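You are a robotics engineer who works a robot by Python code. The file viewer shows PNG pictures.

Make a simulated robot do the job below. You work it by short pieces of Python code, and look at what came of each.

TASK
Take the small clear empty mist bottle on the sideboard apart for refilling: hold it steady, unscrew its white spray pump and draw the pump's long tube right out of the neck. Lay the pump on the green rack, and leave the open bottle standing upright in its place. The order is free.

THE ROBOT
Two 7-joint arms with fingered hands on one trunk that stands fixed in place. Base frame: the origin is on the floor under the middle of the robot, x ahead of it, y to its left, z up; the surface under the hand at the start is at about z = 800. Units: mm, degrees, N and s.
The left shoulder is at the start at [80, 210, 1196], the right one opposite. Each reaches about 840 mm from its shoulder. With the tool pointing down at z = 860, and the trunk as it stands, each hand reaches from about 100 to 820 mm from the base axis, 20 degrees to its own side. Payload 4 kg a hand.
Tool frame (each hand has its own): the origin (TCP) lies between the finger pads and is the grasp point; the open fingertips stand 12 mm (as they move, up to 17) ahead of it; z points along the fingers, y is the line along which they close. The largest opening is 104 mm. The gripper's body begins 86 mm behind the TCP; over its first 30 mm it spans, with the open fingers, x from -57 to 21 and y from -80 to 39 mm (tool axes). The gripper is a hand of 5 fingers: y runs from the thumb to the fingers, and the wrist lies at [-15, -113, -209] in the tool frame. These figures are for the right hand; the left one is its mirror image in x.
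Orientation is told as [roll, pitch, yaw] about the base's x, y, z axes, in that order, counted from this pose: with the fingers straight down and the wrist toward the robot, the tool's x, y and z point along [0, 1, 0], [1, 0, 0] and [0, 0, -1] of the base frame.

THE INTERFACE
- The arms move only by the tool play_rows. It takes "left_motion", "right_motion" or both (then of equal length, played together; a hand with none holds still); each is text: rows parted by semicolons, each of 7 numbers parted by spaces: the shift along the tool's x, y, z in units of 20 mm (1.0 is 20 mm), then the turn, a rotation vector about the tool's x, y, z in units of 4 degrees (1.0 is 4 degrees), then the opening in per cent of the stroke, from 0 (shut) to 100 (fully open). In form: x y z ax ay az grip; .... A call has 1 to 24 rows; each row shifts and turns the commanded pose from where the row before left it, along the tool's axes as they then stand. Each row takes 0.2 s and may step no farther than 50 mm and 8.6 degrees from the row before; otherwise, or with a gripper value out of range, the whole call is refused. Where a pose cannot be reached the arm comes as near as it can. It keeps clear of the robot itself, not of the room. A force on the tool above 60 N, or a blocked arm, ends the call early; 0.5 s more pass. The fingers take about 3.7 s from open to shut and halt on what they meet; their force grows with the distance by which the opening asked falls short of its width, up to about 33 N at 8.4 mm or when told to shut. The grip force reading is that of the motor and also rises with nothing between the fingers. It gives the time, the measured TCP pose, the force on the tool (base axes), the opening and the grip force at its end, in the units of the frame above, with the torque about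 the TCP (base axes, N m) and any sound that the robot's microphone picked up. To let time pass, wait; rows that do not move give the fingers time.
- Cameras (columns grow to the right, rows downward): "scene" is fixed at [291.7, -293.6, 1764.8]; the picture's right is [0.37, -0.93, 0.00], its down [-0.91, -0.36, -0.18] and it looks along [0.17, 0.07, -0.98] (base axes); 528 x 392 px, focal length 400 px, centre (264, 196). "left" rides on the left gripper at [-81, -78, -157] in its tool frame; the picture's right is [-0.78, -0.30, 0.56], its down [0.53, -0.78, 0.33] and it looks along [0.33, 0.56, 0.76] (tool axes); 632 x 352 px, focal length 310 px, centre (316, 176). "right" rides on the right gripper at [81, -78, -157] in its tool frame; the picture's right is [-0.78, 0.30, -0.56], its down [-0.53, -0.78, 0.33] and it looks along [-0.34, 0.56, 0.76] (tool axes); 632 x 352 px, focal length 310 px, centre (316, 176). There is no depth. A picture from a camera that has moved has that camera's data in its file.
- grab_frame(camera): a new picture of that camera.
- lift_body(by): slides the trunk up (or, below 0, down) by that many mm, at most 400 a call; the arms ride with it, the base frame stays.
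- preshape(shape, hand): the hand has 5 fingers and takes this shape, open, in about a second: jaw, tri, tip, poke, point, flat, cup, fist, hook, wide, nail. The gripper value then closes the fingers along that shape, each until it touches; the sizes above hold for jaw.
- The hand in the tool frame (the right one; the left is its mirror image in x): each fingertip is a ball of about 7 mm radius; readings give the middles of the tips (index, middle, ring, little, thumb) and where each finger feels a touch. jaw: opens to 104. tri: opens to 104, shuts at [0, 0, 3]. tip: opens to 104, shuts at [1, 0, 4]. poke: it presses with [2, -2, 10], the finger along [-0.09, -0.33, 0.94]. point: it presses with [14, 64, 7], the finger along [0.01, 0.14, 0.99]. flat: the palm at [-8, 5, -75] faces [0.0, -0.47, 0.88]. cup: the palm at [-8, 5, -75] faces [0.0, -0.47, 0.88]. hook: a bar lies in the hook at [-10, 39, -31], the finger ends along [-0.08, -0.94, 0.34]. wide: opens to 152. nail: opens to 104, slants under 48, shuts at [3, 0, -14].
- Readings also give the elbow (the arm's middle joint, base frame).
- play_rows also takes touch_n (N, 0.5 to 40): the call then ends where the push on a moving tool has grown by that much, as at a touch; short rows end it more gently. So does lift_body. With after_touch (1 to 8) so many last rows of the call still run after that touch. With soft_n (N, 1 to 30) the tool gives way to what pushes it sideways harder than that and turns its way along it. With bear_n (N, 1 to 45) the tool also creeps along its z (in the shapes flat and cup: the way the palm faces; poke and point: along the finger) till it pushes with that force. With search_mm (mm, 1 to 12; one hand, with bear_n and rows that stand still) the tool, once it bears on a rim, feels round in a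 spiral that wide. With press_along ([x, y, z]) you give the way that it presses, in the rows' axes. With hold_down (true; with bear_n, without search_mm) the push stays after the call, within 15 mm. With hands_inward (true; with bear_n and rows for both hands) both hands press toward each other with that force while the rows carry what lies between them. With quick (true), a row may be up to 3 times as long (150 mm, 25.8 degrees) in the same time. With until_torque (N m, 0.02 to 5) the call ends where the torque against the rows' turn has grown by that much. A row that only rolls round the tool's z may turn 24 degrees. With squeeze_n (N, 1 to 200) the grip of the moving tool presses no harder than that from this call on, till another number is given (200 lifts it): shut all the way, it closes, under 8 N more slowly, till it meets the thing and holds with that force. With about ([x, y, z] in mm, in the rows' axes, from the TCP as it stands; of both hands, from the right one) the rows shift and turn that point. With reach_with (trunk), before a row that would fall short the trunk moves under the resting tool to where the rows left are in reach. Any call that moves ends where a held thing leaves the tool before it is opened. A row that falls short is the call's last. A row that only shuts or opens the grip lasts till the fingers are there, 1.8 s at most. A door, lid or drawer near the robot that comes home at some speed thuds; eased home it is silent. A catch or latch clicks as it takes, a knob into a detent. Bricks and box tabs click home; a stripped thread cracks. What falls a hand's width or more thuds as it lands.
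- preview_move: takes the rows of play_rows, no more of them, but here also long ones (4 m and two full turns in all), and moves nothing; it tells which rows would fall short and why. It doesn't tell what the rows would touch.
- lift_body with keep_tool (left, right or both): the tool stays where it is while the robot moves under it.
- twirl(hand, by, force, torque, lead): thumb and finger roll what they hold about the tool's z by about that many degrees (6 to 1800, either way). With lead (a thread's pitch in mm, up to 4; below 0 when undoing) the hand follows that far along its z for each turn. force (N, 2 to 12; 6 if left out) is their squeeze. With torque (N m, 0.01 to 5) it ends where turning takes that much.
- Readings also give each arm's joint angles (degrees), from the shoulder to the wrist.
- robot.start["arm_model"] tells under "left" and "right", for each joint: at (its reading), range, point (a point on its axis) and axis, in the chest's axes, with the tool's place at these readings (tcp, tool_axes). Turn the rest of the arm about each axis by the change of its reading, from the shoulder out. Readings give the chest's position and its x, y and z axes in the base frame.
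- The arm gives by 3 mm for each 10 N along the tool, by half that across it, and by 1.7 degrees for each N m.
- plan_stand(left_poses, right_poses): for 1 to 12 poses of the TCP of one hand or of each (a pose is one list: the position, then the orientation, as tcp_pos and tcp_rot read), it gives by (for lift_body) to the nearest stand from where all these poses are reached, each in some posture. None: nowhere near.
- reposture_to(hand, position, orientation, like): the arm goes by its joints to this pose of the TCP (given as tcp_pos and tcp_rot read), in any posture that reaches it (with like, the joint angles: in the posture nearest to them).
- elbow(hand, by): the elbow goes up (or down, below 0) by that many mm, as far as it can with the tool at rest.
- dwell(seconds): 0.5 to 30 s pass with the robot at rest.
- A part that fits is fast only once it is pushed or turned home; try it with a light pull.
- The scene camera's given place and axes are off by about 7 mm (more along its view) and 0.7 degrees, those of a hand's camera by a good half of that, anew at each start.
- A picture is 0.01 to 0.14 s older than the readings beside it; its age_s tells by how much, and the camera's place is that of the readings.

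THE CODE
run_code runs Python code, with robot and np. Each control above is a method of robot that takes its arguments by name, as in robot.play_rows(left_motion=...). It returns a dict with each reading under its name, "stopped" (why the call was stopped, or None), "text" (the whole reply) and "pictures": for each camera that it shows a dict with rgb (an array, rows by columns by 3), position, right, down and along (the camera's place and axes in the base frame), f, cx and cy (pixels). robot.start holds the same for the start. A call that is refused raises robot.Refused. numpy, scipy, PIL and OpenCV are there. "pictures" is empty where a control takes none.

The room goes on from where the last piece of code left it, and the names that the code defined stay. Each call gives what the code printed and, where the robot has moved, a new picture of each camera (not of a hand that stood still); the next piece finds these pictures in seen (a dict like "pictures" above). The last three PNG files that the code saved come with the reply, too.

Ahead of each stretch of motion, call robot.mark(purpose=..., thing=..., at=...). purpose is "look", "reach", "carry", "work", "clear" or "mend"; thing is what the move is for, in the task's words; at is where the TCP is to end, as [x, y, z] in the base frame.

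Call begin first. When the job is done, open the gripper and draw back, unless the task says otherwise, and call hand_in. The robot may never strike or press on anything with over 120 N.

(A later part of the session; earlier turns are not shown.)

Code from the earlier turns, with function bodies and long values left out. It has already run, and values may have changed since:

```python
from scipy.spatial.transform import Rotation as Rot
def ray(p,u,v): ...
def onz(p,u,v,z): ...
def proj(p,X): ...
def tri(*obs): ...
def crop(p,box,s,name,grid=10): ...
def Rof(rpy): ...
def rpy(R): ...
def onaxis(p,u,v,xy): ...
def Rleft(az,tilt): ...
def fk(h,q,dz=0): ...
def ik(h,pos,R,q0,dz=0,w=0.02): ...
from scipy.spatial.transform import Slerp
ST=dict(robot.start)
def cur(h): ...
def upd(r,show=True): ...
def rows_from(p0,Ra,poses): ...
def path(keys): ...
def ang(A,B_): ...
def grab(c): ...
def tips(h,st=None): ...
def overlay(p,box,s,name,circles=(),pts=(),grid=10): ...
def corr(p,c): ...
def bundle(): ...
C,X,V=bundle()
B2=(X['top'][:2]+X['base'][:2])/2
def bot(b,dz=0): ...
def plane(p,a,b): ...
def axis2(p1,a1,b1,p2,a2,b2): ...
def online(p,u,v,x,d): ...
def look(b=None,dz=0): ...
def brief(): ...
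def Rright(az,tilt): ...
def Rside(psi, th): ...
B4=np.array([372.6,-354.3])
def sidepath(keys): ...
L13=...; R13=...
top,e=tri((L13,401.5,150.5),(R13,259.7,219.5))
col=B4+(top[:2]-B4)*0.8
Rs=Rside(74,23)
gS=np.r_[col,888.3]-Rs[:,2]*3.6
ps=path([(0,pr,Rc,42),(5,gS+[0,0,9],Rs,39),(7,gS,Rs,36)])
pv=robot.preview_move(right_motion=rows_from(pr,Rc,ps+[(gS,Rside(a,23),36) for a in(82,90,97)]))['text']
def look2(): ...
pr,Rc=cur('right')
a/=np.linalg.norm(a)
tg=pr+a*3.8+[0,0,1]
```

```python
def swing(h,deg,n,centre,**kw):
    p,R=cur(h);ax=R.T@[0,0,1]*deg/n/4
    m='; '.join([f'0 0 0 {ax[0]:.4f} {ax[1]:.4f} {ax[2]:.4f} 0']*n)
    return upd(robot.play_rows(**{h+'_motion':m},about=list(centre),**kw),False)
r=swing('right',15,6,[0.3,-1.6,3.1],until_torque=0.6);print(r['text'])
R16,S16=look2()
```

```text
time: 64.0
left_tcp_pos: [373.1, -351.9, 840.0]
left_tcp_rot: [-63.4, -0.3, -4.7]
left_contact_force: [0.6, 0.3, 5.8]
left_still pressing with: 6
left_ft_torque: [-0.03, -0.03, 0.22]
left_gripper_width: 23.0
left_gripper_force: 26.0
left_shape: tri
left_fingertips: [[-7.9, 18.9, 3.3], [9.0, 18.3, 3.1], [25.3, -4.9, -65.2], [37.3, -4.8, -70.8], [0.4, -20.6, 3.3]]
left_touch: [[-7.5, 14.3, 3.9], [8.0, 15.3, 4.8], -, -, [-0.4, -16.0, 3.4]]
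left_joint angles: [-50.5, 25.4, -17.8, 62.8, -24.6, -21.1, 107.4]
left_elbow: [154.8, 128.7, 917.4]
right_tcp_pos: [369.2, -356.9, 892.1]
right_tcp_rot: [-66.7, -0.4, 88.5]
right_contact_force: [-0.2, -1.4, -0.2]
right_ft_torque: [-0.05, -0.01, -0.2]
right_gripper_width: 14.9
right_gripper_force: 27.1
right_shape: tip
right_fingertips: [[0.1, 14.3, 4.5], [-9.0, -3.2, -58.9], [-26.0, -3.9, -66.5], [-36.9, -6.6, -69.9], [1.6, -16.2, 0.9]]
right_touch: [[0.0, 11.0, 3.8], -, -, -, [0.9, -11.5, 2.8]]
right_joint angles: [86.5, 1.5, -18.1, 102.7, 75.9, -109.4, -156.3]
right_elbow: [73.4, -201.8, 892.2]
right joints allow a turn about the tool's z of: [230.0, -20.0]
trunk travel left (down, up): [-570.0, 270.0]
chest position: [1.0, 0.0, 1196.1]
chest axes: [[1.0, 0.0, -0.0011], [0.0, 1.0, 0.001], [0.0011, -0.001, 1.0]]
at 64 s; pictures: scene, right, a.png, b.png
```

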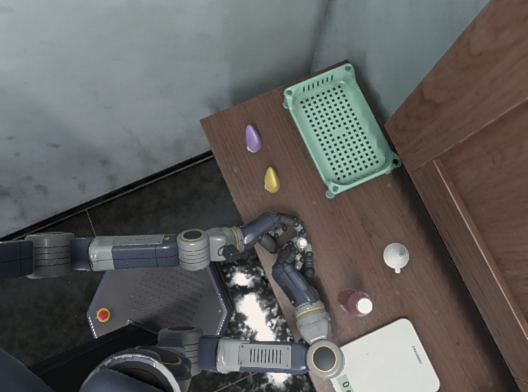

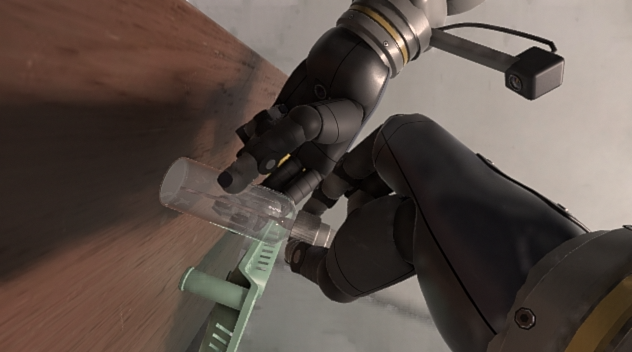

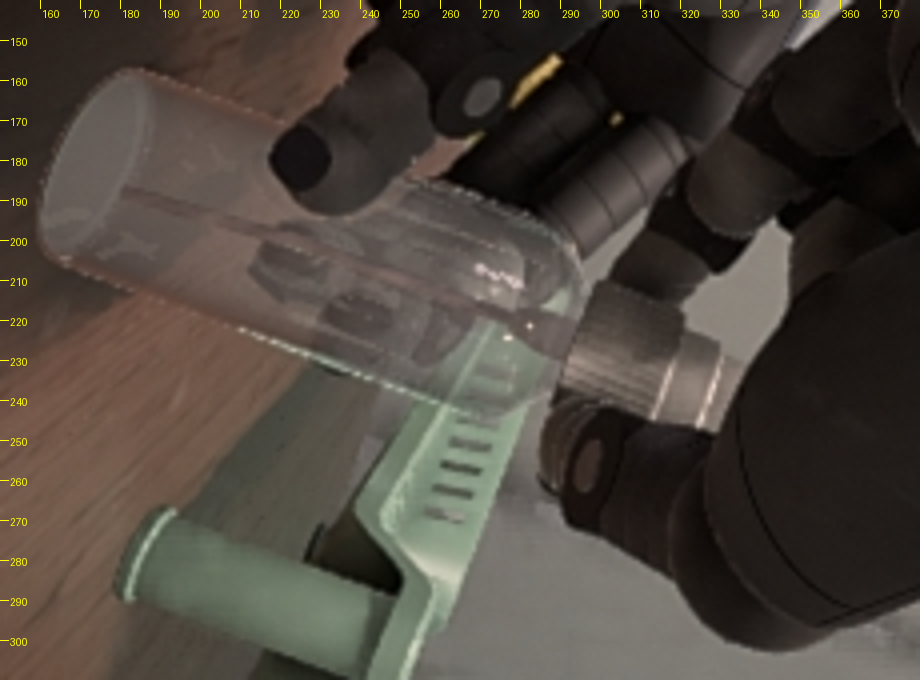

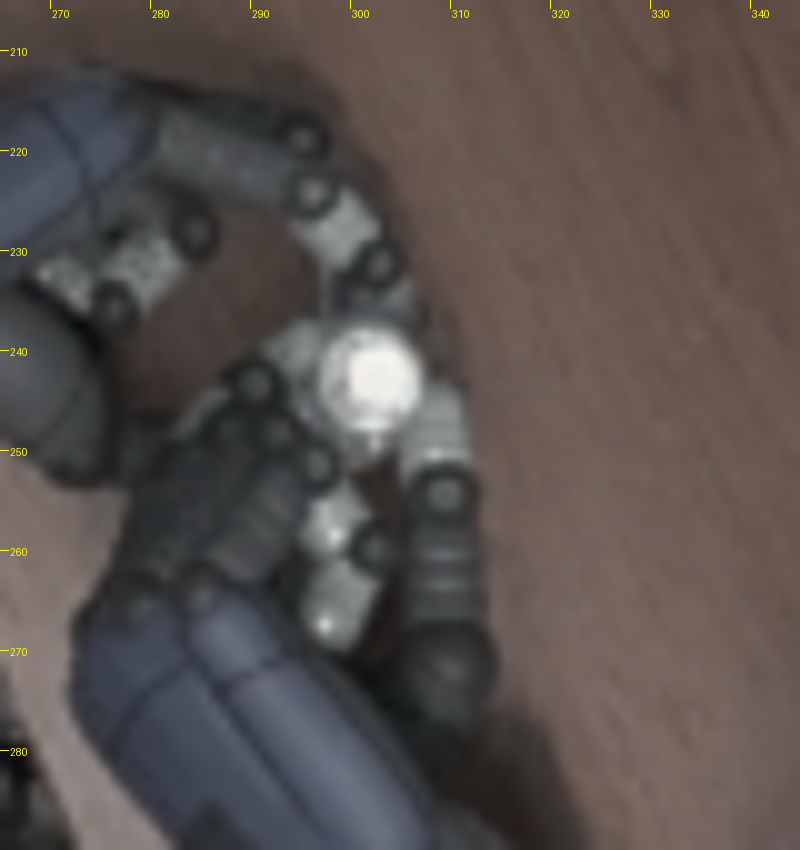

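```python
r=swing('right',7,3,[0.3,-1.0,3.1],until_torque=0.4);brief();print(ST['right_fingertips'],ST['right_joint angles'])
R16,S16=look2()
```

```text
['time: 65.1', 'left_tcp_pos: [373.9, -351.0, 840.6]', 'left_tcp_rot: [-63.3, -0.3, -4.5]', 'left_contact_force: [1.2, 1.4, 6.4]', 'left_still pressing with: 6', 'left_ft_torque: [0.01, 0.02, 0.26]', 'left_gripper_width: 23.2', 'left_gripper_force: 26.1', 'left_touch: [[-9.9, 15.1, 3.7], [8.1, 13.5, 5.2], -, -, [-0.7, -16.7, 3.0]]', 'right_tcp_pos: [369.9, -354.5, 891.3]', 'right_tcp_rot: [-66.4, 0.0, 95.6]', 'right_contact_force: [-1.1, -1.2, -0.1]', 'right_ft_torque: [-0.08, 0.02, -0.27]', 'right_gripper_width: 14.8', 'right_gripper_force: 27.1', 'right_touch: [[-0.4, 10.7, 2.7], -, -, -, [1.2, -10.5, 3.6]]']
[[0.0, 15.3, 4.5], [-9.0, -3.2, -58.9], [-26.0, -3.9, -66.5], [-36.9, -6.6, -69.9], [1.6, -16.2, 0.9]] [85.0, 6.6, -19.1, 98.3, 78.0, -113.5, -157.3]
at 65 s; pictures: scene, right, a.png, b.png
```

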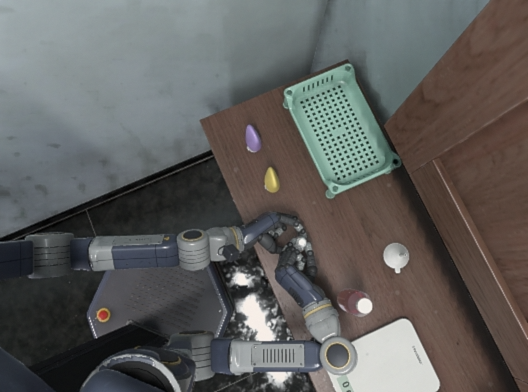

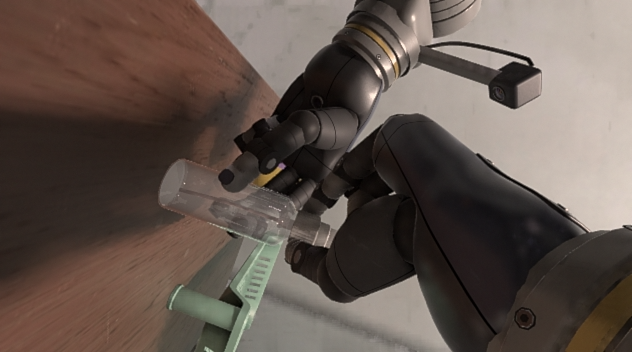

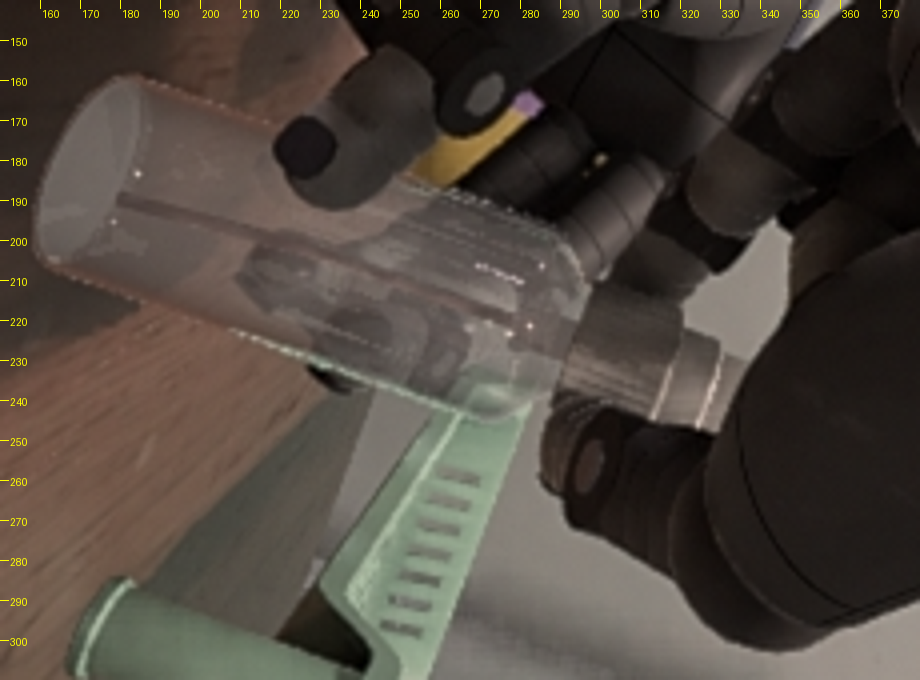

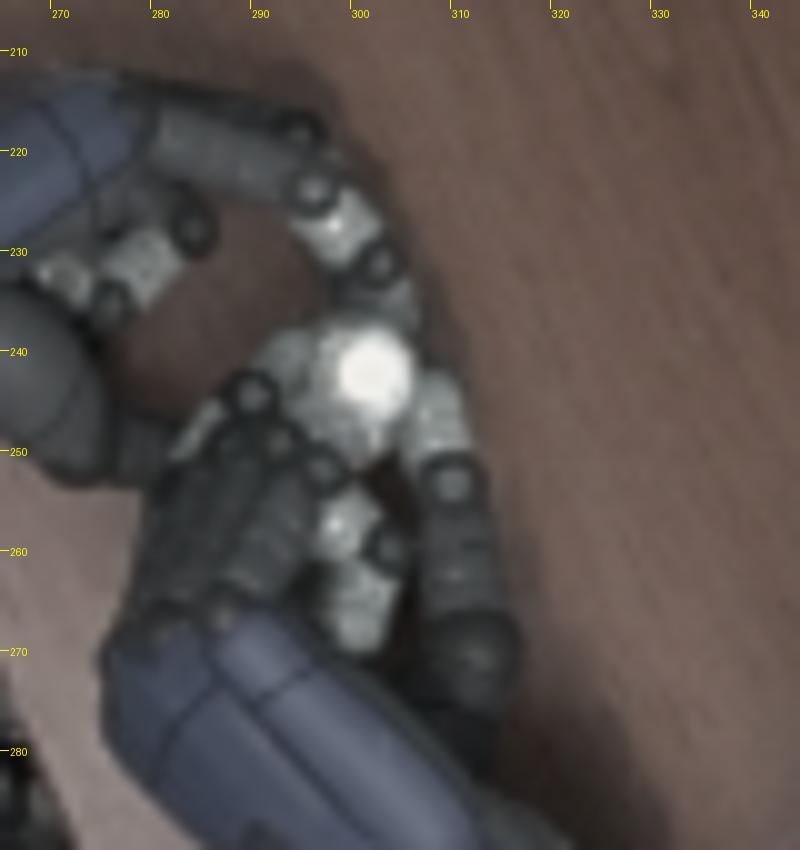

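```python
robot.mark(purpose='work',thing='small clear mist bottle',at=cur('left')[0].round(0).tolist())
r=swing('left',-12,5,[0,-0.7,4.0],until_torque=0.35);brief();print(ST['right_fingertips'],ST['left_fingertips'])
R17,S17=look2();L17=corr(grab('left'),C['l']);crop(L17,(250,80,470,300),4,'c.png',20)
```

```text
['time: 66.6', 'left_tcp_pos: [374.6, -351.4, 841.4]', 'left_tcp_rot: [-63.2, -0.3, -16.5]', 'left_contact_force: [0.1, 1.5, 6.4]', 'left_ft_torque: [-0.03, 0.01, 0.15]', 'left_gripper_width: 24.0', 'left_gripper_force: 26.1', 'left_touch: [[-9.4, 14.2, 3.6], [8.1, 13.9, 5.3], -, -, [-1.0, -16.9, 3.3]]', 'right_tcp_pos: [369.9, -354.2, 891.3]', 'right_tcp_rot: [-66.5, -0.1, 95.9]', 'right_contact_force: [-0.8, -0.5, -0.3]', 'right_ft_torque: [-0.03, 0.0, -0.11]', 'right_gripper_width: 15.2', 'right_gripper_force: 27.1', 'right_touch: [[0.9, 10.7, 3.7], -, -, -, [0.6, -11.4, 2.9]]']
[[0.4, 13.5, 4.4], [-9.0, -3.2, -58.9], [-26.0, -3.9, -66.5], [-36.9, -6.6, -69.9], [-0.1, -16.2, 3.0]] [[-8.6, 18.5, 3.2], [9.0, 18.3, 3.1], [25.3, -4.9, -65.2], [37.3, -4.8, -70.8], [-0.8, -20.7, 2.8]]
at 67 s; pictures: scene, left, a.png, b.png, c.png
```

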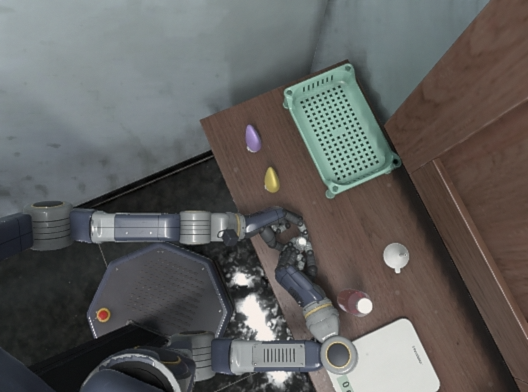

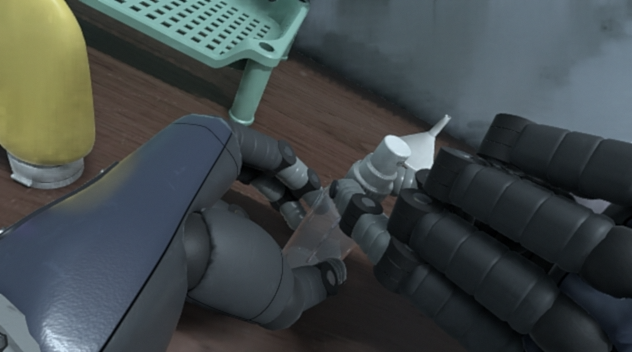

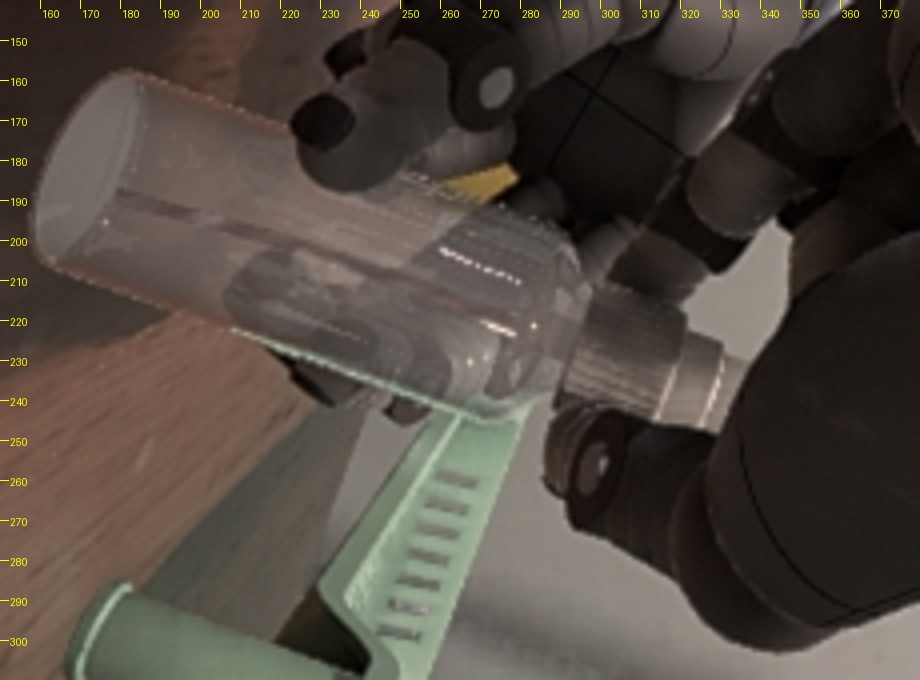

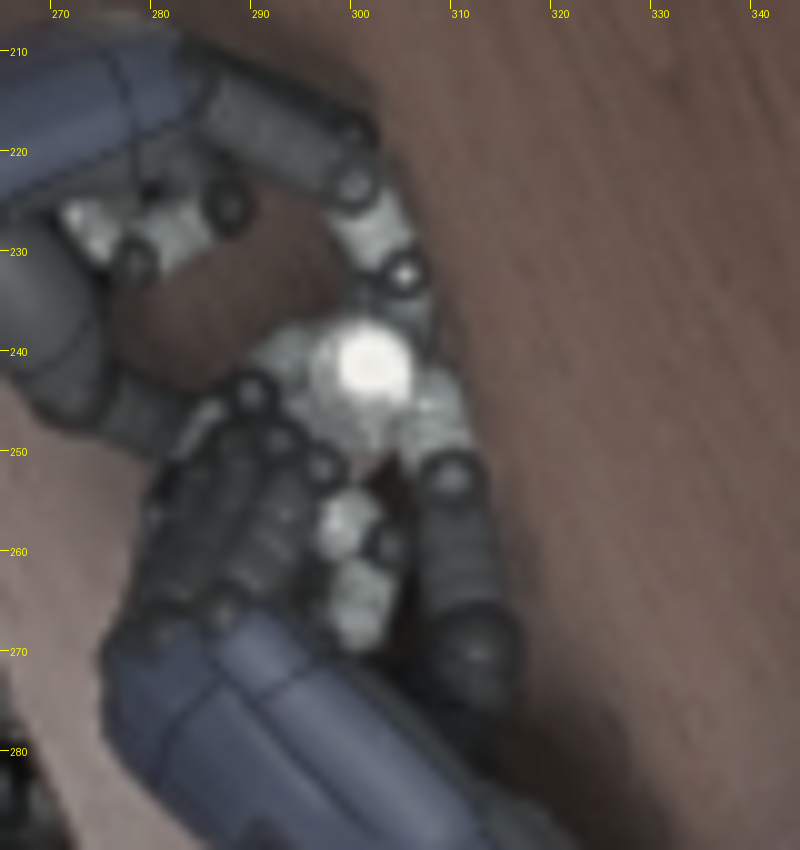

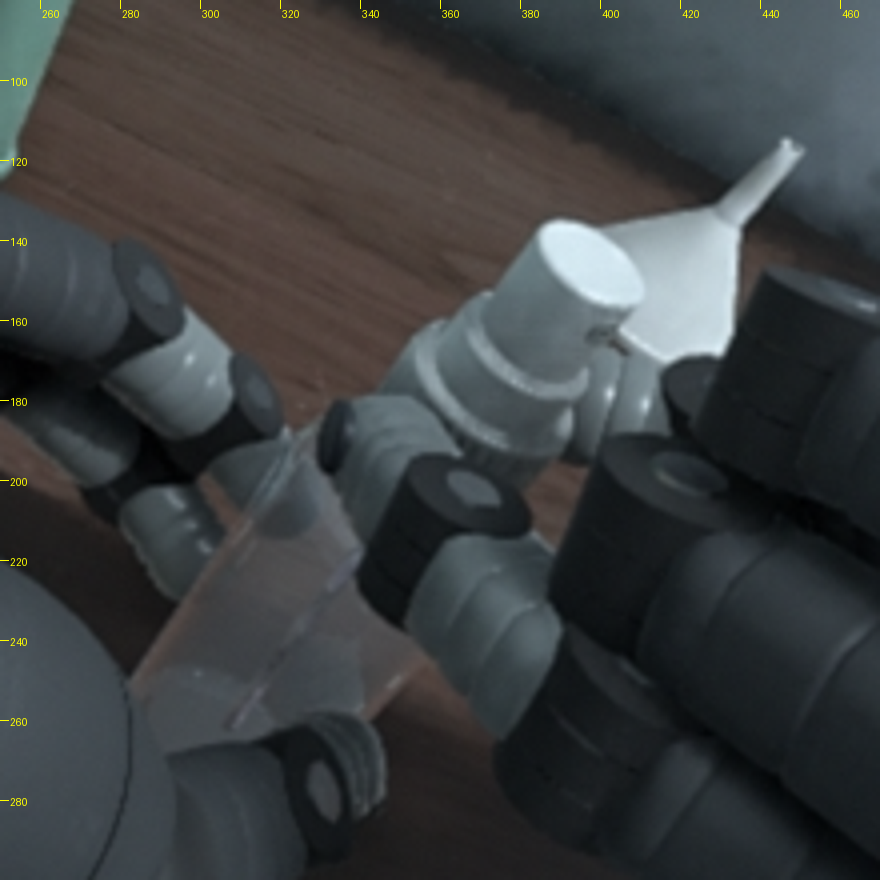

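```python
r=swing('left',-12,4,[0,-0.7,4.0],until_torque=0.35);brief();print(ST['right_fingertips'],ST['left_fingertips'],ST['left_joint angles'])
R18,S18=look2();L18=corr(grab('left'),C['l']);crop(L18,(250,80,470,300),4,'c.png',20)
```

```text
['time: 67.9', 'left_tcp_pos: [371.6, -355.0, 842.1]', 'left_tcp_rot: [-63.4, 0.1, -28.8]', 'left_contact_force: [-1.0, -1.5, 8.2]', 'left_ft_torque: [0.0, 0.07, 0.03]', 'left_gripper_width: 22.8', 'left_gripper_force: 26.1', 'left_touch: [[-8.7, 15.9, 2.2], [8.0, 14.8, 6.2], -, -, [-0.1, -16.2, 3.2]]', 'right_tcp_pos: [369.0, -354.5, 892.5]', 'right_tcp_rot: [-66.6, -0.3, 96.0]', 'right_contact_force: [-0.5, 1.4, -0.7]', 'right_ft_torque: [0.01, -0.01, 0.0]', 'right_gripper_width: 14.2', 'right_gripper_force: 26.8', 'right_touch: [[1.2, 11.4, 4.4], -, -, -, [-2.5, -11.0, 1.9]]']
[[0.9, 13.5, 3.6], [-9.0, -3.2, -58.9], [-26.0, -3.9, -66.5], [-36.9, -6.6, -69.9], [-1.6, -15.8, 2.0]] [[-8.8, 19.7, 2.4], [8.7, 19.5, 3.9], [25.3, -4.9, -65.2], [37.3, -4.8, -70.8], [1.0, -19.7, 3.8]] [-19.0, 57.7, -96.8, 52.4, 61.2, 3.0, 78.4]
at 68 s; pictures: scene, left, a.png, b.png, c.png
```

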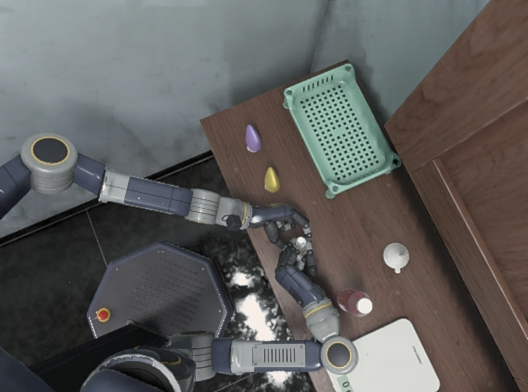

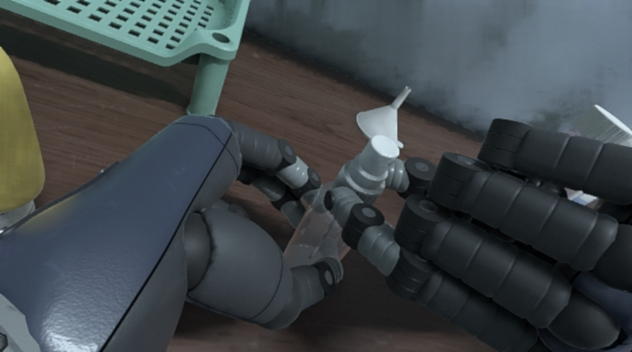

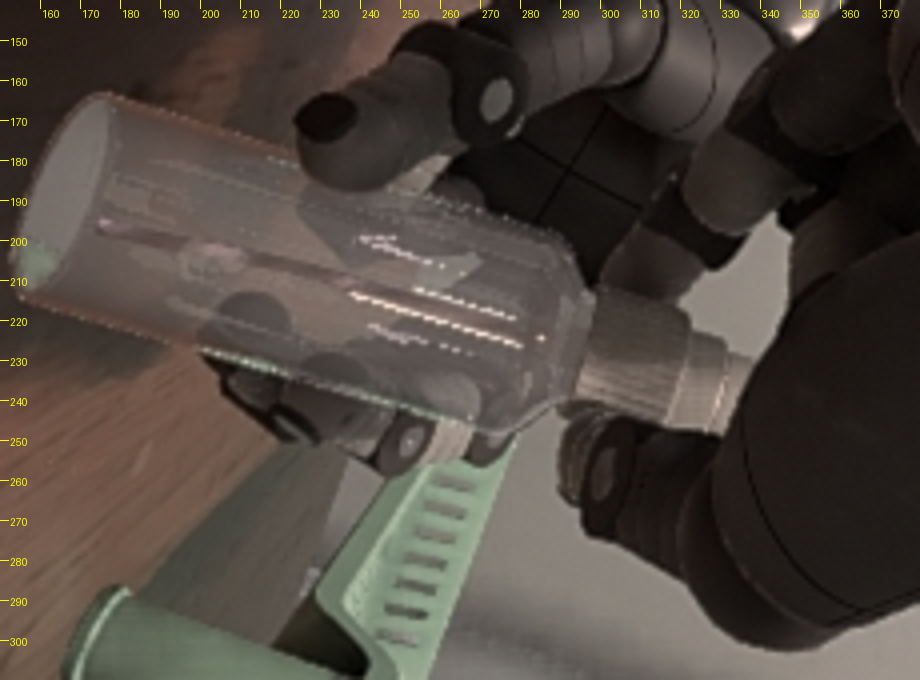

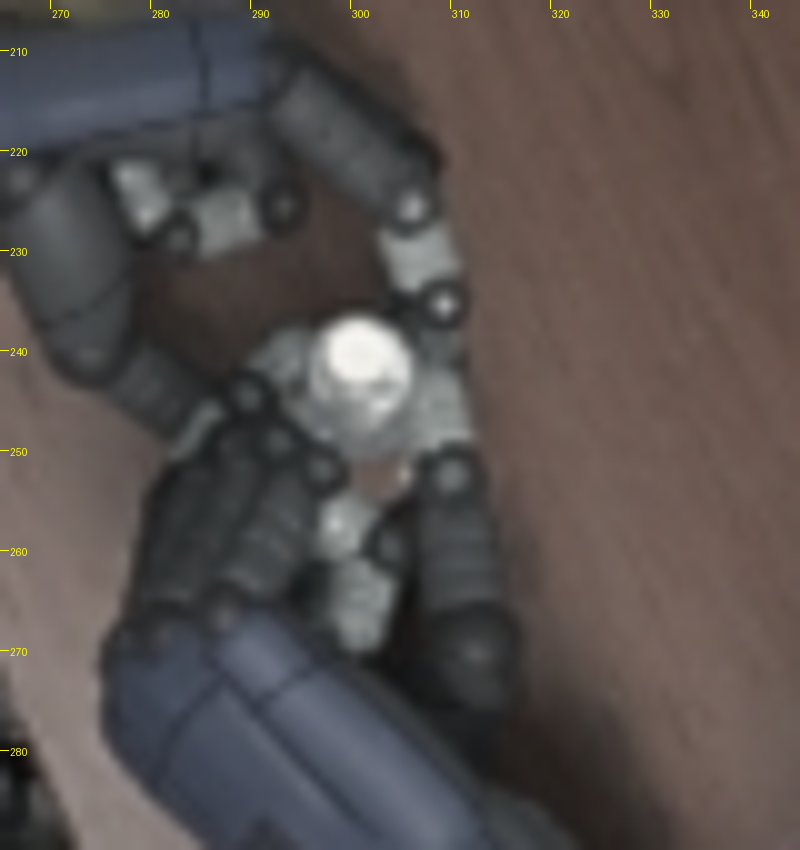

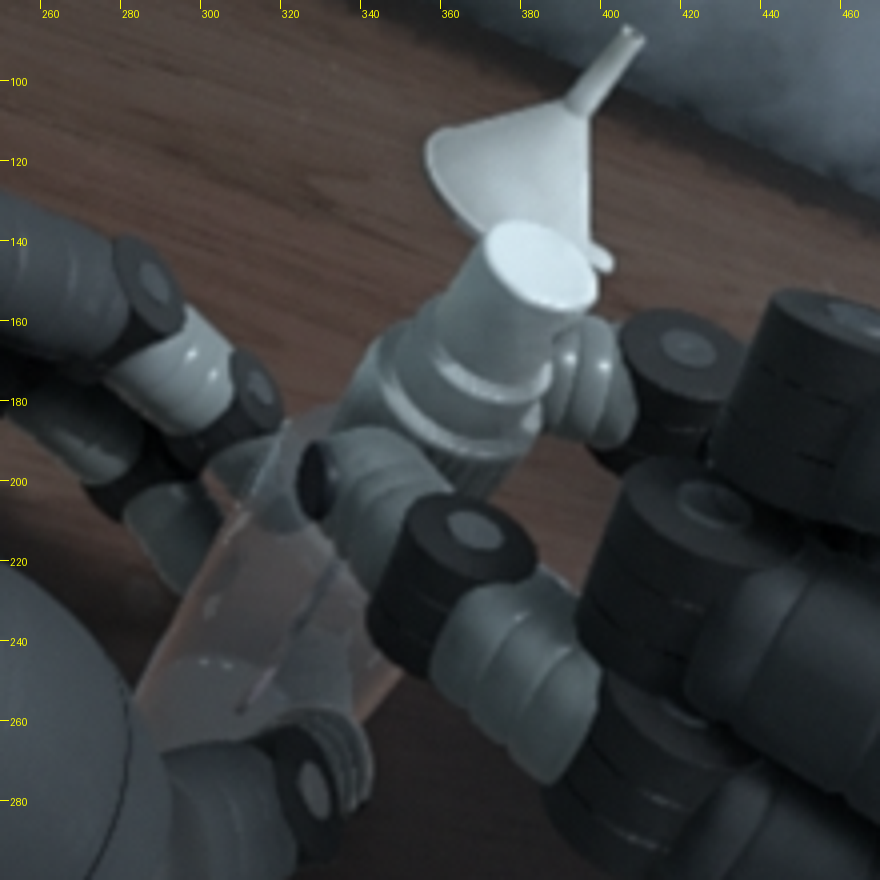

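```python
pr,Rc=cur('right');hov=np.array([372,-386,965.])
ps=[(pr,Rc,30),(pr+[0,0,6],Rc,40)]+sidepath([(0,pr+[0,0,6],96,23.4,42),(4,pr+[-3,0,52],84,33,50),(19,hov,22,90,60)])
print(max(ang(a,b[1]) for a,b in zip([Rc]+[p[1] for p in ps],ps)))
q=np.array(ST['right_joint angles'],float)
for i,(p_,R_,_) in enumerate(ps):
    q,e=ik('right',p_,R_,q,w=0.05)
    if i%4==0: print('  ',i,q.round(0),round(e,1),'cam',(p_+R_@[81,-78,-157]).round(0))
pl,Rl=cur('left');print('left cam',(pl+Rl@[-81,-78,-157]).round(0),ST['left_elbow'])
pv=robot.preview_move(right_motion=rows_from(pr,Rc,ps))['text'];print(pv)
if pv.startswith('every'):
    robot.mark(purpose='reach',thing='white spray pump',at=hov.tolist())
    r=upd(robot.play_rows(right_motion=rows_from(pr,Rc,ps)),False);print(r['stopped'])
    r=upd(robot.preshape(shape='tri',hand='right'))
    L19,R19=corr(grab('left'),C['l']),corr(grab('right'),C['r'])
    crop(L19,(250,110,430,310),5,'a.png');crop(R19,(160,140,310,280),7,'b.png')
```

```text
6.9178723723516145
   0 [  85.    7.  -20.   98.   78. -114. -157.] 0.0 cam [ 202. -450.  880.]
   4 [  86.    8.  -21.  111.   77. -111. -138.] 0.0 cam [ 186. -424.  948.]
   8 [  83.    9.  -23.  121.   67. -108. -115.] 0.0 cam [ 180. -382.  997.]
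   12 [  81.   16.  -29.  125.   57. -107.  -88.] 0.0 cam [ 193. -346. 1044.]
   16 [  82.   28.  -38.  121.   56. -107.  -57.] 0.0 cam [ 227. -328. 1087.]
   20 [  86.   38.  -44.  112.   62. -104.  -29.] 0.0 cam [ 269. -340. 1122.]
left cam [ 354. -226.  985.] [330.9, 147.9, 1038.8]
every row is in reach
right fingertips at the last pose, as now bent (base frame): [[385.0, -382.0, 960.0], [373.0, -397.0, 1023.0], [378.0, -412.0, 1030.0], [380.0, -424.0, 1034.0], [358.0, -396.0, 962.0]]
None
time: 74.4
left_tcp_pos: [374.1, -354.0, 840.7]
left_tcp_rot: [-63.4, 0.1, -28.8]
left_contact_force: [0.2, -1.0, 7.1]
left_ft_torque: [0.0, 0.06, 0.02]
left_gripper_width: 22.5
left_gripper_force: 26.2
left_shape: tri
left_fingertips: [[-9.6, 20.0, 2.9], [7.7, 18.7, 3.6], [25.3, -4.9, -65.2], [37.3, -4.8, -70.8], [0.8, -20.0, 2.9]]
left_touch: [[-8.2, 16.3, 3.0], [7.7, 14.4, 6.8], -, -, [-0.7, -16.3, 2.6]]
left_joint angles: [-19.0, 58.8, -99.3, 52.3, 69.9, 4.3, 72.2]
left_elbow: [332.3, 144.4, 1043.8]
right_tcp_pos: [370.6, -386.6, 964.7]
right_tcp_rot: [-0.3, 0.0, 21.8]
right_contact_force: [0.2, -1.1, 0.0]
right_ft_torque: [0.04, -0.01, -0.02]
right_gripper_width: 99.8
right_gripper_force: 0.1
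right_shape: tri
right_fingertips: [[8.2, 58.1, 3.2], [-10.1, 53.9, 4.0], [-25.0, -7.4, -55.3], [-36.0, -8.1, -62.5], [-0.3, -59.4, 2.2]]
right_joint angles: [77.3, 33.9, -32.7, 112.7, 56.4, -110.1, -32.6]
right_elbow: [99.7, -360.8, 937.1]
trunk travel left (down, up): [-570.0, 270.0]
chest position: [2.1, -0.6, 1195.4]
chest axes: [[1.0, 0.0, -0.0014], [0.0, 1.0, 0.0013], [0.0014, -0.0013, 1.0]]
at 74 s; pictures: scene, right, a.png, b.png
```

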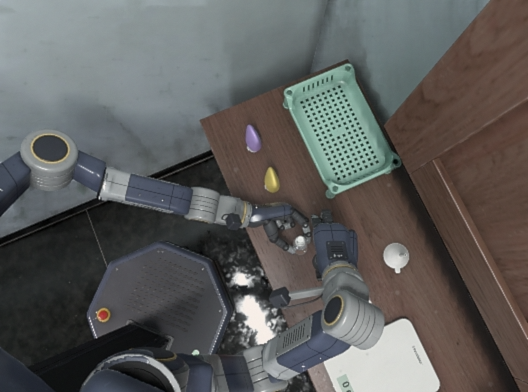

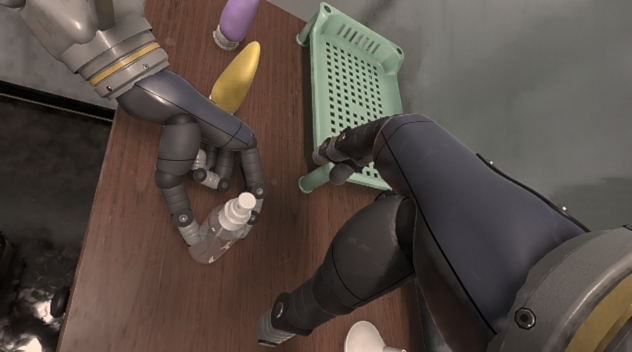

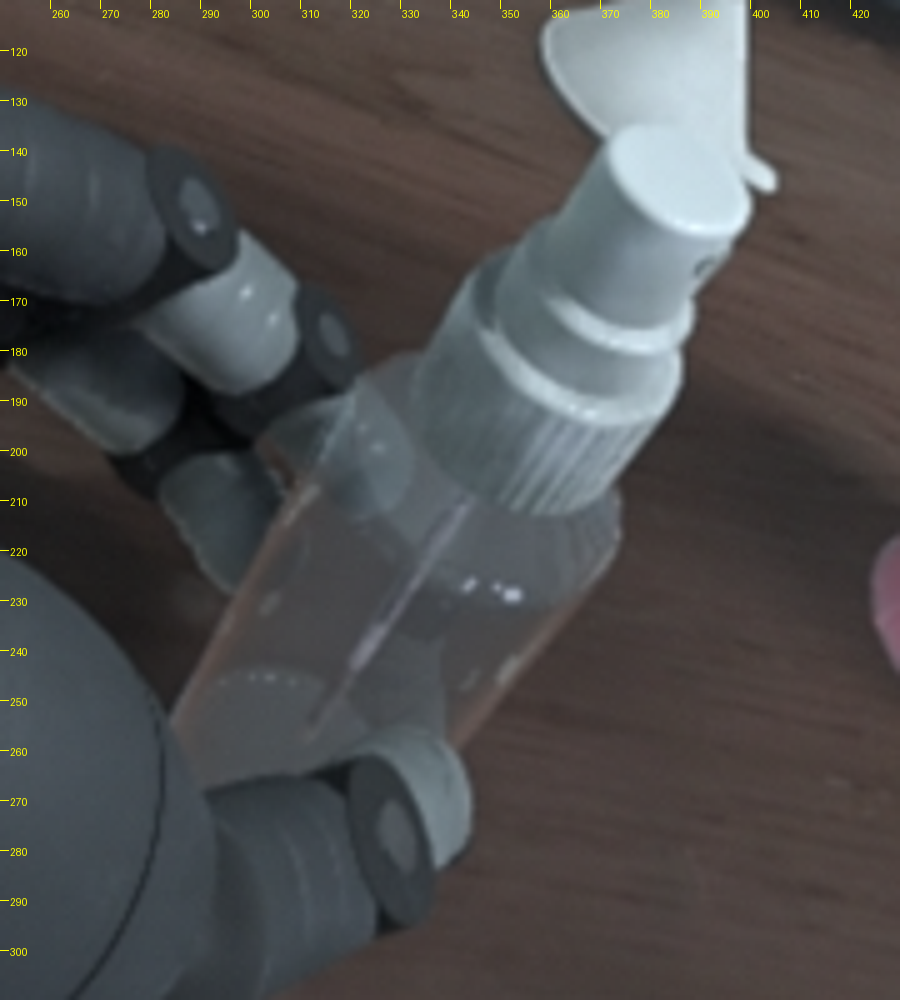

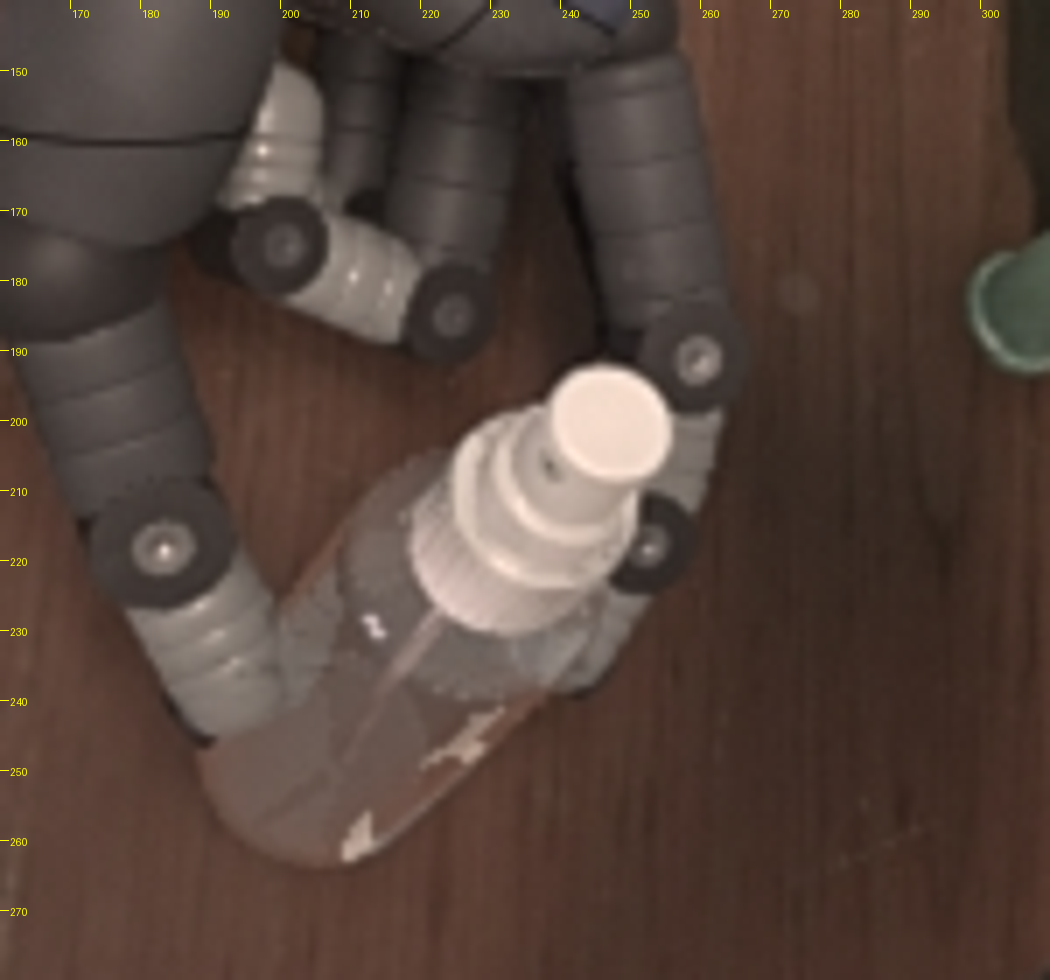

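```python
top,e=tri((L19,386,146.2),(R19,247.3,200.3));base=onz(R19,204.7,248.1,801.5);print(top,e,base)
x,d=axis2(L19,(386,146.2),(311,256),R19,(247.3,200.3),(204.7,248.1));print(x,d,np.degrees(np.arccos(d[2])))
d1=(top-base)/np.linalg.norm(top-base);print(d1)
d=(d+d1)/2;d/=np.linalg.norm(d)
pl,Rl=cur('left')
ax=np.cross(d,[0,0,1]);Rfix=Rot.from_rotvec(ax/np.linalg.norm(ax)*np.arccos(d[2])).as_matrix()
Rt=Rot.from_euler('z',22,degrees=True).as_matrix()@Rfix@Rl
ctr=np.array([0,-0.7,4.0]);tg=np.r_[B2,840.5]-Rt@ctr;print(tg,rpy(Rt))
Sl=Slerp([0,1],Rot.from_matrix([Rl,Rt]))
ps=path([(0,pl,Rl,0),(2,pl+[0,-1,9],Sl(0.05).as_matrix(),0),(7,tg+[0,2,9],Sl(0.97).as_matrix(),0),(9,tg+[0,0,3],Rt,0)])
pv=robot.preview_move(left_motion=rows_from(pl,Rl,ps))['text'];print(pv)
if pv.startswith('every') and d[2]>0.98:
    robot.mark(purpose='mend',thing='small clear mist bottle',at=tg.round(0).tolist())
    upd(robot.play_rows(left_motion=rows_from(pl,Rl,ps)),False);brief()
    pl,Rl=cur('left')
    r=upd(robot.play_rows(left_motion=rows_from(pl,Rl,[(np.r_[tg[:2],pl[2]],Rl,0)]*5),bear_n=5,press_along=(Rl.T@[0,0,-1]).round(4).tolist(),hold_down=True))
    L20,R20=corr(grab('left'),C['l']),corr(grab('right'),C['r'])
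    overlay(L20,(250,110,430,310),5,'a.png',bot(B2));overlay(R20,(180,160,330,300),7,'b.png',bot(B2))
```

```text
[ 375.1 -349.   918.5] [1.1, 1.1] [ 367.18095044 -363.84811864  801.5       ]
plane angle 85.83974260530607
[ 368.91698386 -358.84941179  843.        ] [0.07047629 0.12350598 0.98983805] 8.175129109648472
[0.06699479 0.12561438 0.98981449]
[ 373.18898079 -382.6621548   842.78059936] [-55.22095245   0.08602904  -6.78669947]
every row is in reach
left fingertips at the last pose, as now bent (base frame): [[392.0, -392.0, 847.0], [392.0, -382.0, 832.0], [376.0, -313.0, 858.0], [376.0, -302.0, 851.0], [353.0, -381.0, 839.0]]
['time: 76.8', 'left_tcp_pos: [372.6, -381.6, 841.6]', 'left_tcp_rot: [-55.0, -0.1, -7.1]', 'left_contact_force: [0.4, 0.3, 1.1]', 'left_ft_torque: [-0.03, 0.04, -0.01]', 'left_gripper_width: 22.5', 'left_gripper_force: 25.6', 'left_touch: [[-9.1, 14.9, 3.0], [9.4, 13.7, 5.4], -, -, [-1.0, -15.4, 2.7]]', 'right_tcp_pos: [370.8, -386.8, 964.6]', 'right_tcp_rot: [-0.3, 0.0, 21.8]', 'right_contact_force: [-0.4, -0.6, -0.8]', 'right_ft_torque: [0.02, 0.0, -0.03]', 'right_gripper_width: 96.4', 'right_gripper_force: 0.0']
time: 78.0
left_tcp_pos: [373.9, -381.8, 840.3]
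left_tcp_rot: [-55.2, -0.2, -7.0]
left_contact_force: [-0.2, 0.3, 5.1]
left_mean force: [-0.06, 0.74, 3.76]
left_still pressing with: 5
left_ft_torque: [-0.05, 0.03, -0.04]
left_gripper_width: 22.5
left_gripper_force: 26.0
left_shape: tri
left_fingertips: [[-9.6, 19.5, 3.5], [9.0, 17.8, 4.0], [25.3, -4.9, -65.2], [37.3, -4.8, -70.8], [-0.6, -21.2, 3.0]]
left_touch: [[-8.9, 14.9, 3.3], [8.8, 13.8, 5.7], -, -, [-1.6, -15.7, 2.7]]
left_joint angles: [-47.5, 35.2, -29.9, 56.4, -16.0, -30.0, 104.3]
left_elbow: [194.5, 100.0, 942.9]
right_tcp_pos: [370.8, -386.6, 964.6]
right_tcp_rot: [-0.2, 0.0, 21.8]
right_contact_force: [0.2, 0.4, -0.2]
right_mean force: [-0.36, -0.01, -0.03]
right_ft_torque: [0.02, 0.02, 0.0]
right_gripper_width: 96.4
right_gripper_force: 0.1
right_shape: tri
right_fingertips: [[8.5, 57.4, 3.1], [-8.2, 59.0, 3.9], [-25.0, -7.4, -55.3], [-36.0, -8.1, -62.5], [-0.1, -59.9, 1.0]]
right_joint angles: [77.2, 33.9, -32.7, 112.7, 56.4, -110.1, -32.5]
right_elbow: [99.7, -360.8, 937.1]
left joints allow a turn about the tool's z of: [90.0, -100.0]
trunk travel left (down, up): [-570.0, 270.0]
chest position: [1.9, -1.0, 1195.2]
chest axes: [[1.0, 0.0, -0.0014], [0.0, 1.0, 0.0013], [0.0014, -0.0013, 1.0]]
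at 78 s; pictures: scene, right, left, a.png, b.png
```

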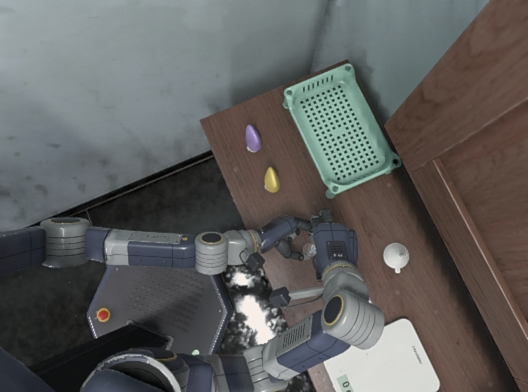

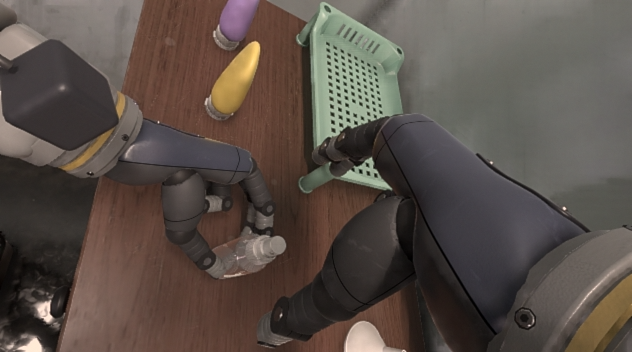

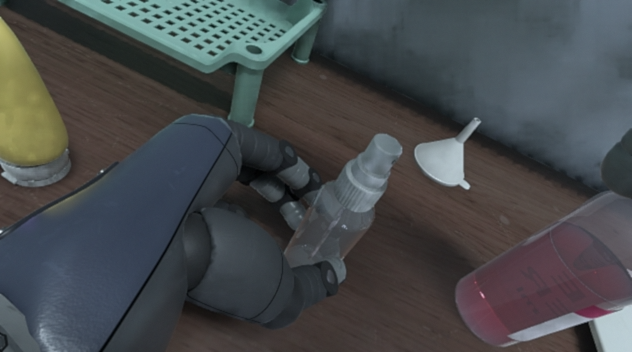

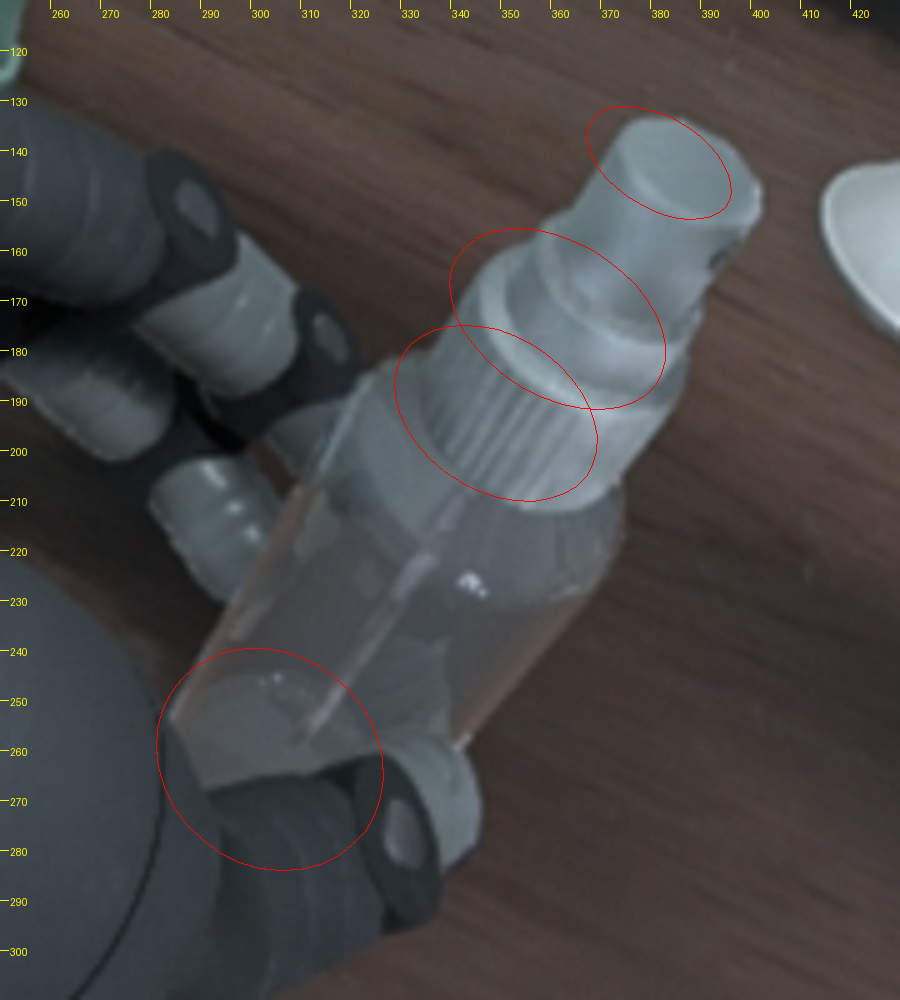

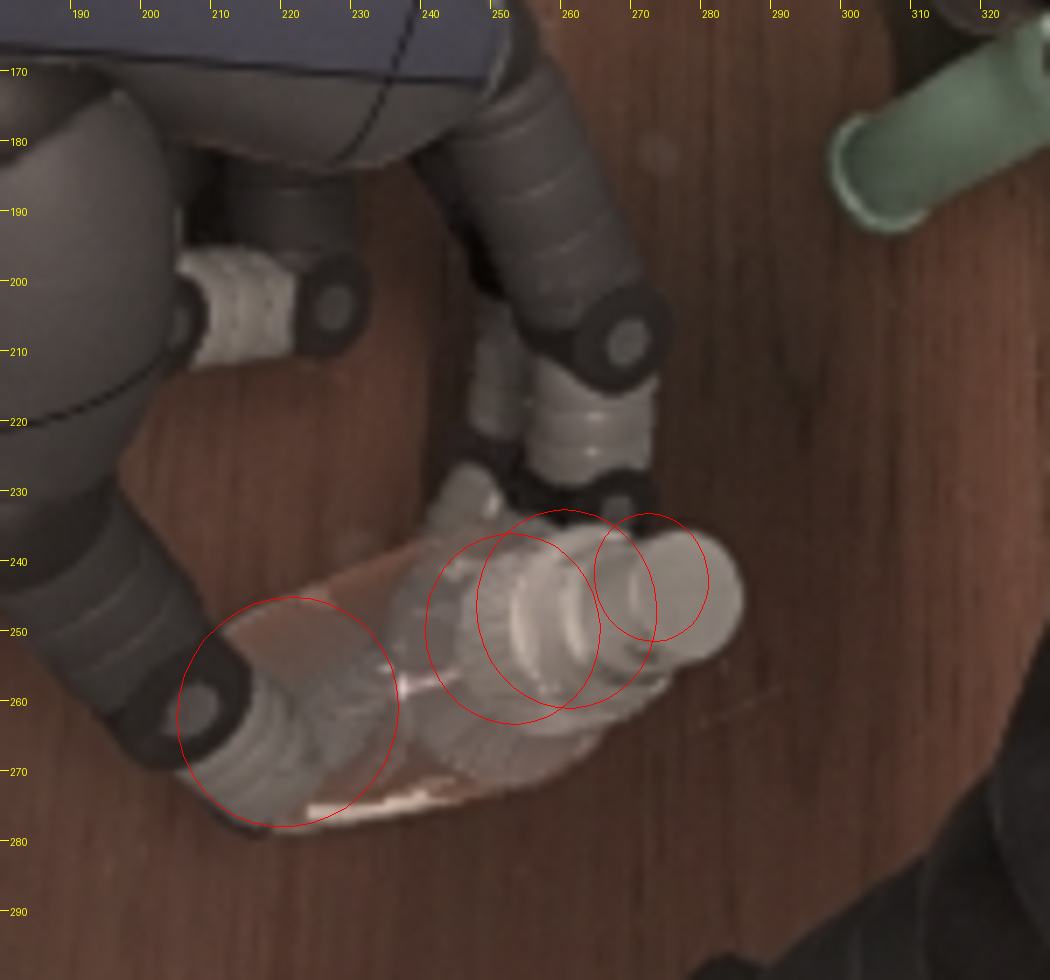

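```python
top,e=tri((L20,388,144.6),(R20,277.9,245.1));print(top,e)
col=B2+(top[:2]-B2)*0.8;gR=np.r_[col,893.0];print(gR)
pr,Rc=cur('right');RgR=Rof([0,0,36])
robot.mark(purpose='reach',thing='white spray pump',at=gR.round(0).tolist())
ps=path([(0,pr,Rc,90),(8,gR+[0,0,34],RgR,44),(13,gR,RgR,33)])
upd(robot.play_rows(right_motion=rows_from(pr,Rc,ps)),False);brief()
pr,Rc=cur('right')
if ST['stopped'] is None and np.linalg.norm(pr-gR)<4:
    r=upd(robot.play_rows(right_motion=rows_from(pr,Rc,[(gR,Rc,28),(gR,Rc,0),(gR,Rc,0)]),squeeze_n=9))
    print(robot.preview_move(right_motion='; '.join(['0 0 -0.005 0 0 -3 0']*10))['text'])
L21,R21=look()
```

```text
[ 373.3 -390.5  914.8] [1.2, 1.2]
[ 373.06044676 -389.56828779  893.        ]
['time: 81.6', 'left_tcp_pos: [373.7, -381.9, 840.5]', 'left_tcp_rot: [-55.2, -0.2, -7.0]', 'left_contact_force: [-0.3, 1.2, 5.3]', 'left_still pressing with: 5', 'left_ft_torque: [-0.04, 0.02, -0.01]', 'left_gripper_width: 22.9', 'left_gripper_force: 26.0', 'left_touch: [[-9.0, 14.6, 3.6], [9.0, 14.1, 4.8], -, -, [0.3, -15.8, 2.6]]', 'right_tcp_pos: [374.5, -390.7, 892.8]', 'right_tcp_rot: [0.2, -0.1, 36.2]', 'right_contact_force: [-0.8, 0.6, 0.6]', 'right_ft_torque: [-0.02, -0.01, -0.01]', 'right_gripper_width: 34.6', 'right_gripper_force: 0.0']
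time: 83.7
left_tcp_pos: [373.6, -382.1, 840.6]
left_tcp_rot: [-55.2, -0.3, -7.2]
left_contact_force: [-0.7, 0.4, 4.9]
left_mean force: [-0.8, 0.64, 5.34]
left_still pressing with: 5
left_ft_torque: [-0.07, 0.01, -0.03]
left_gripper_width: 22.9
left_gripper_force: 26.2
left_shape: tri
left_fingertips: [[-9.0, 18.1, 3.4], [9.0, 17.8, 4.0], [25.3, -4.9, -65.2], [37.3, -4.8, -70.8], [1.0, -20.4, 2.8]]
left_touch: [[-8.5, 15.1, 2.9], [8.9, 13.8, 4.9], -, -, [0.0, -16.5, 3.4]]
left_joint angles: [-47.5, 35.2, -30.0, 56.4, -15.9, -30.0, 104.2]
left_elbow: [189.7, 98.0, 940.0]
right_tcp_pos: [373.5, -390.9, 893.7]
right_tcp_rot: [0.2, -0.1, 36.2]
right_contact_force: [0.8, 0.7, 0.3]
right_mean force: [0.37, -0.02, -0.15]
right_ft_torque: [0.03, 0.0, 0.0]
right_gripper_width: 14.9
right_gripper_force: 6.5
right_shape: tri
right_fingertips: [[8.6, 16.5, 4.0], [-8.1, 13.0, 4.0], [-23.3, -7.1, -61.4], [-36.9, -8.0, -67.6], [-0.7, -16.2, 3.9]]
right_touch: [[7.3, 11.0, 3.3], [-4.2, 8.9, 4.3], -, -, [1.3, -10.0, 2.1]]
right_joint angles: [84.3, 29.2, -42.6, 102.4, 58.7, -104.1, -54.1]
right_elbow: [80.4, -345.4, 928.9]
right joints allow a turn about the tool's z of: [120.0, -160.0]
trunk travel left (down, up): [-570.0, 270.0]
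chest position: [1.9, -1.0, 1195.3]
chest axes: [[1.0, 0.0, -0.0014], [0.0, 1.0, 0.0014], [0.0014, -0.0014, 1.0]]
every row is in reach
right fingertips at the last pose, as now bent (base frame): [[355.0, -391.0, 890.0], [364.0, -377.0, 890.0], [389.0, -370.0, 956.0], [394.0, -359.0, 961.0], [387.0, -396.0, 891.0]]
at 84 s; pictures: scene, right, a.png, b.png
```

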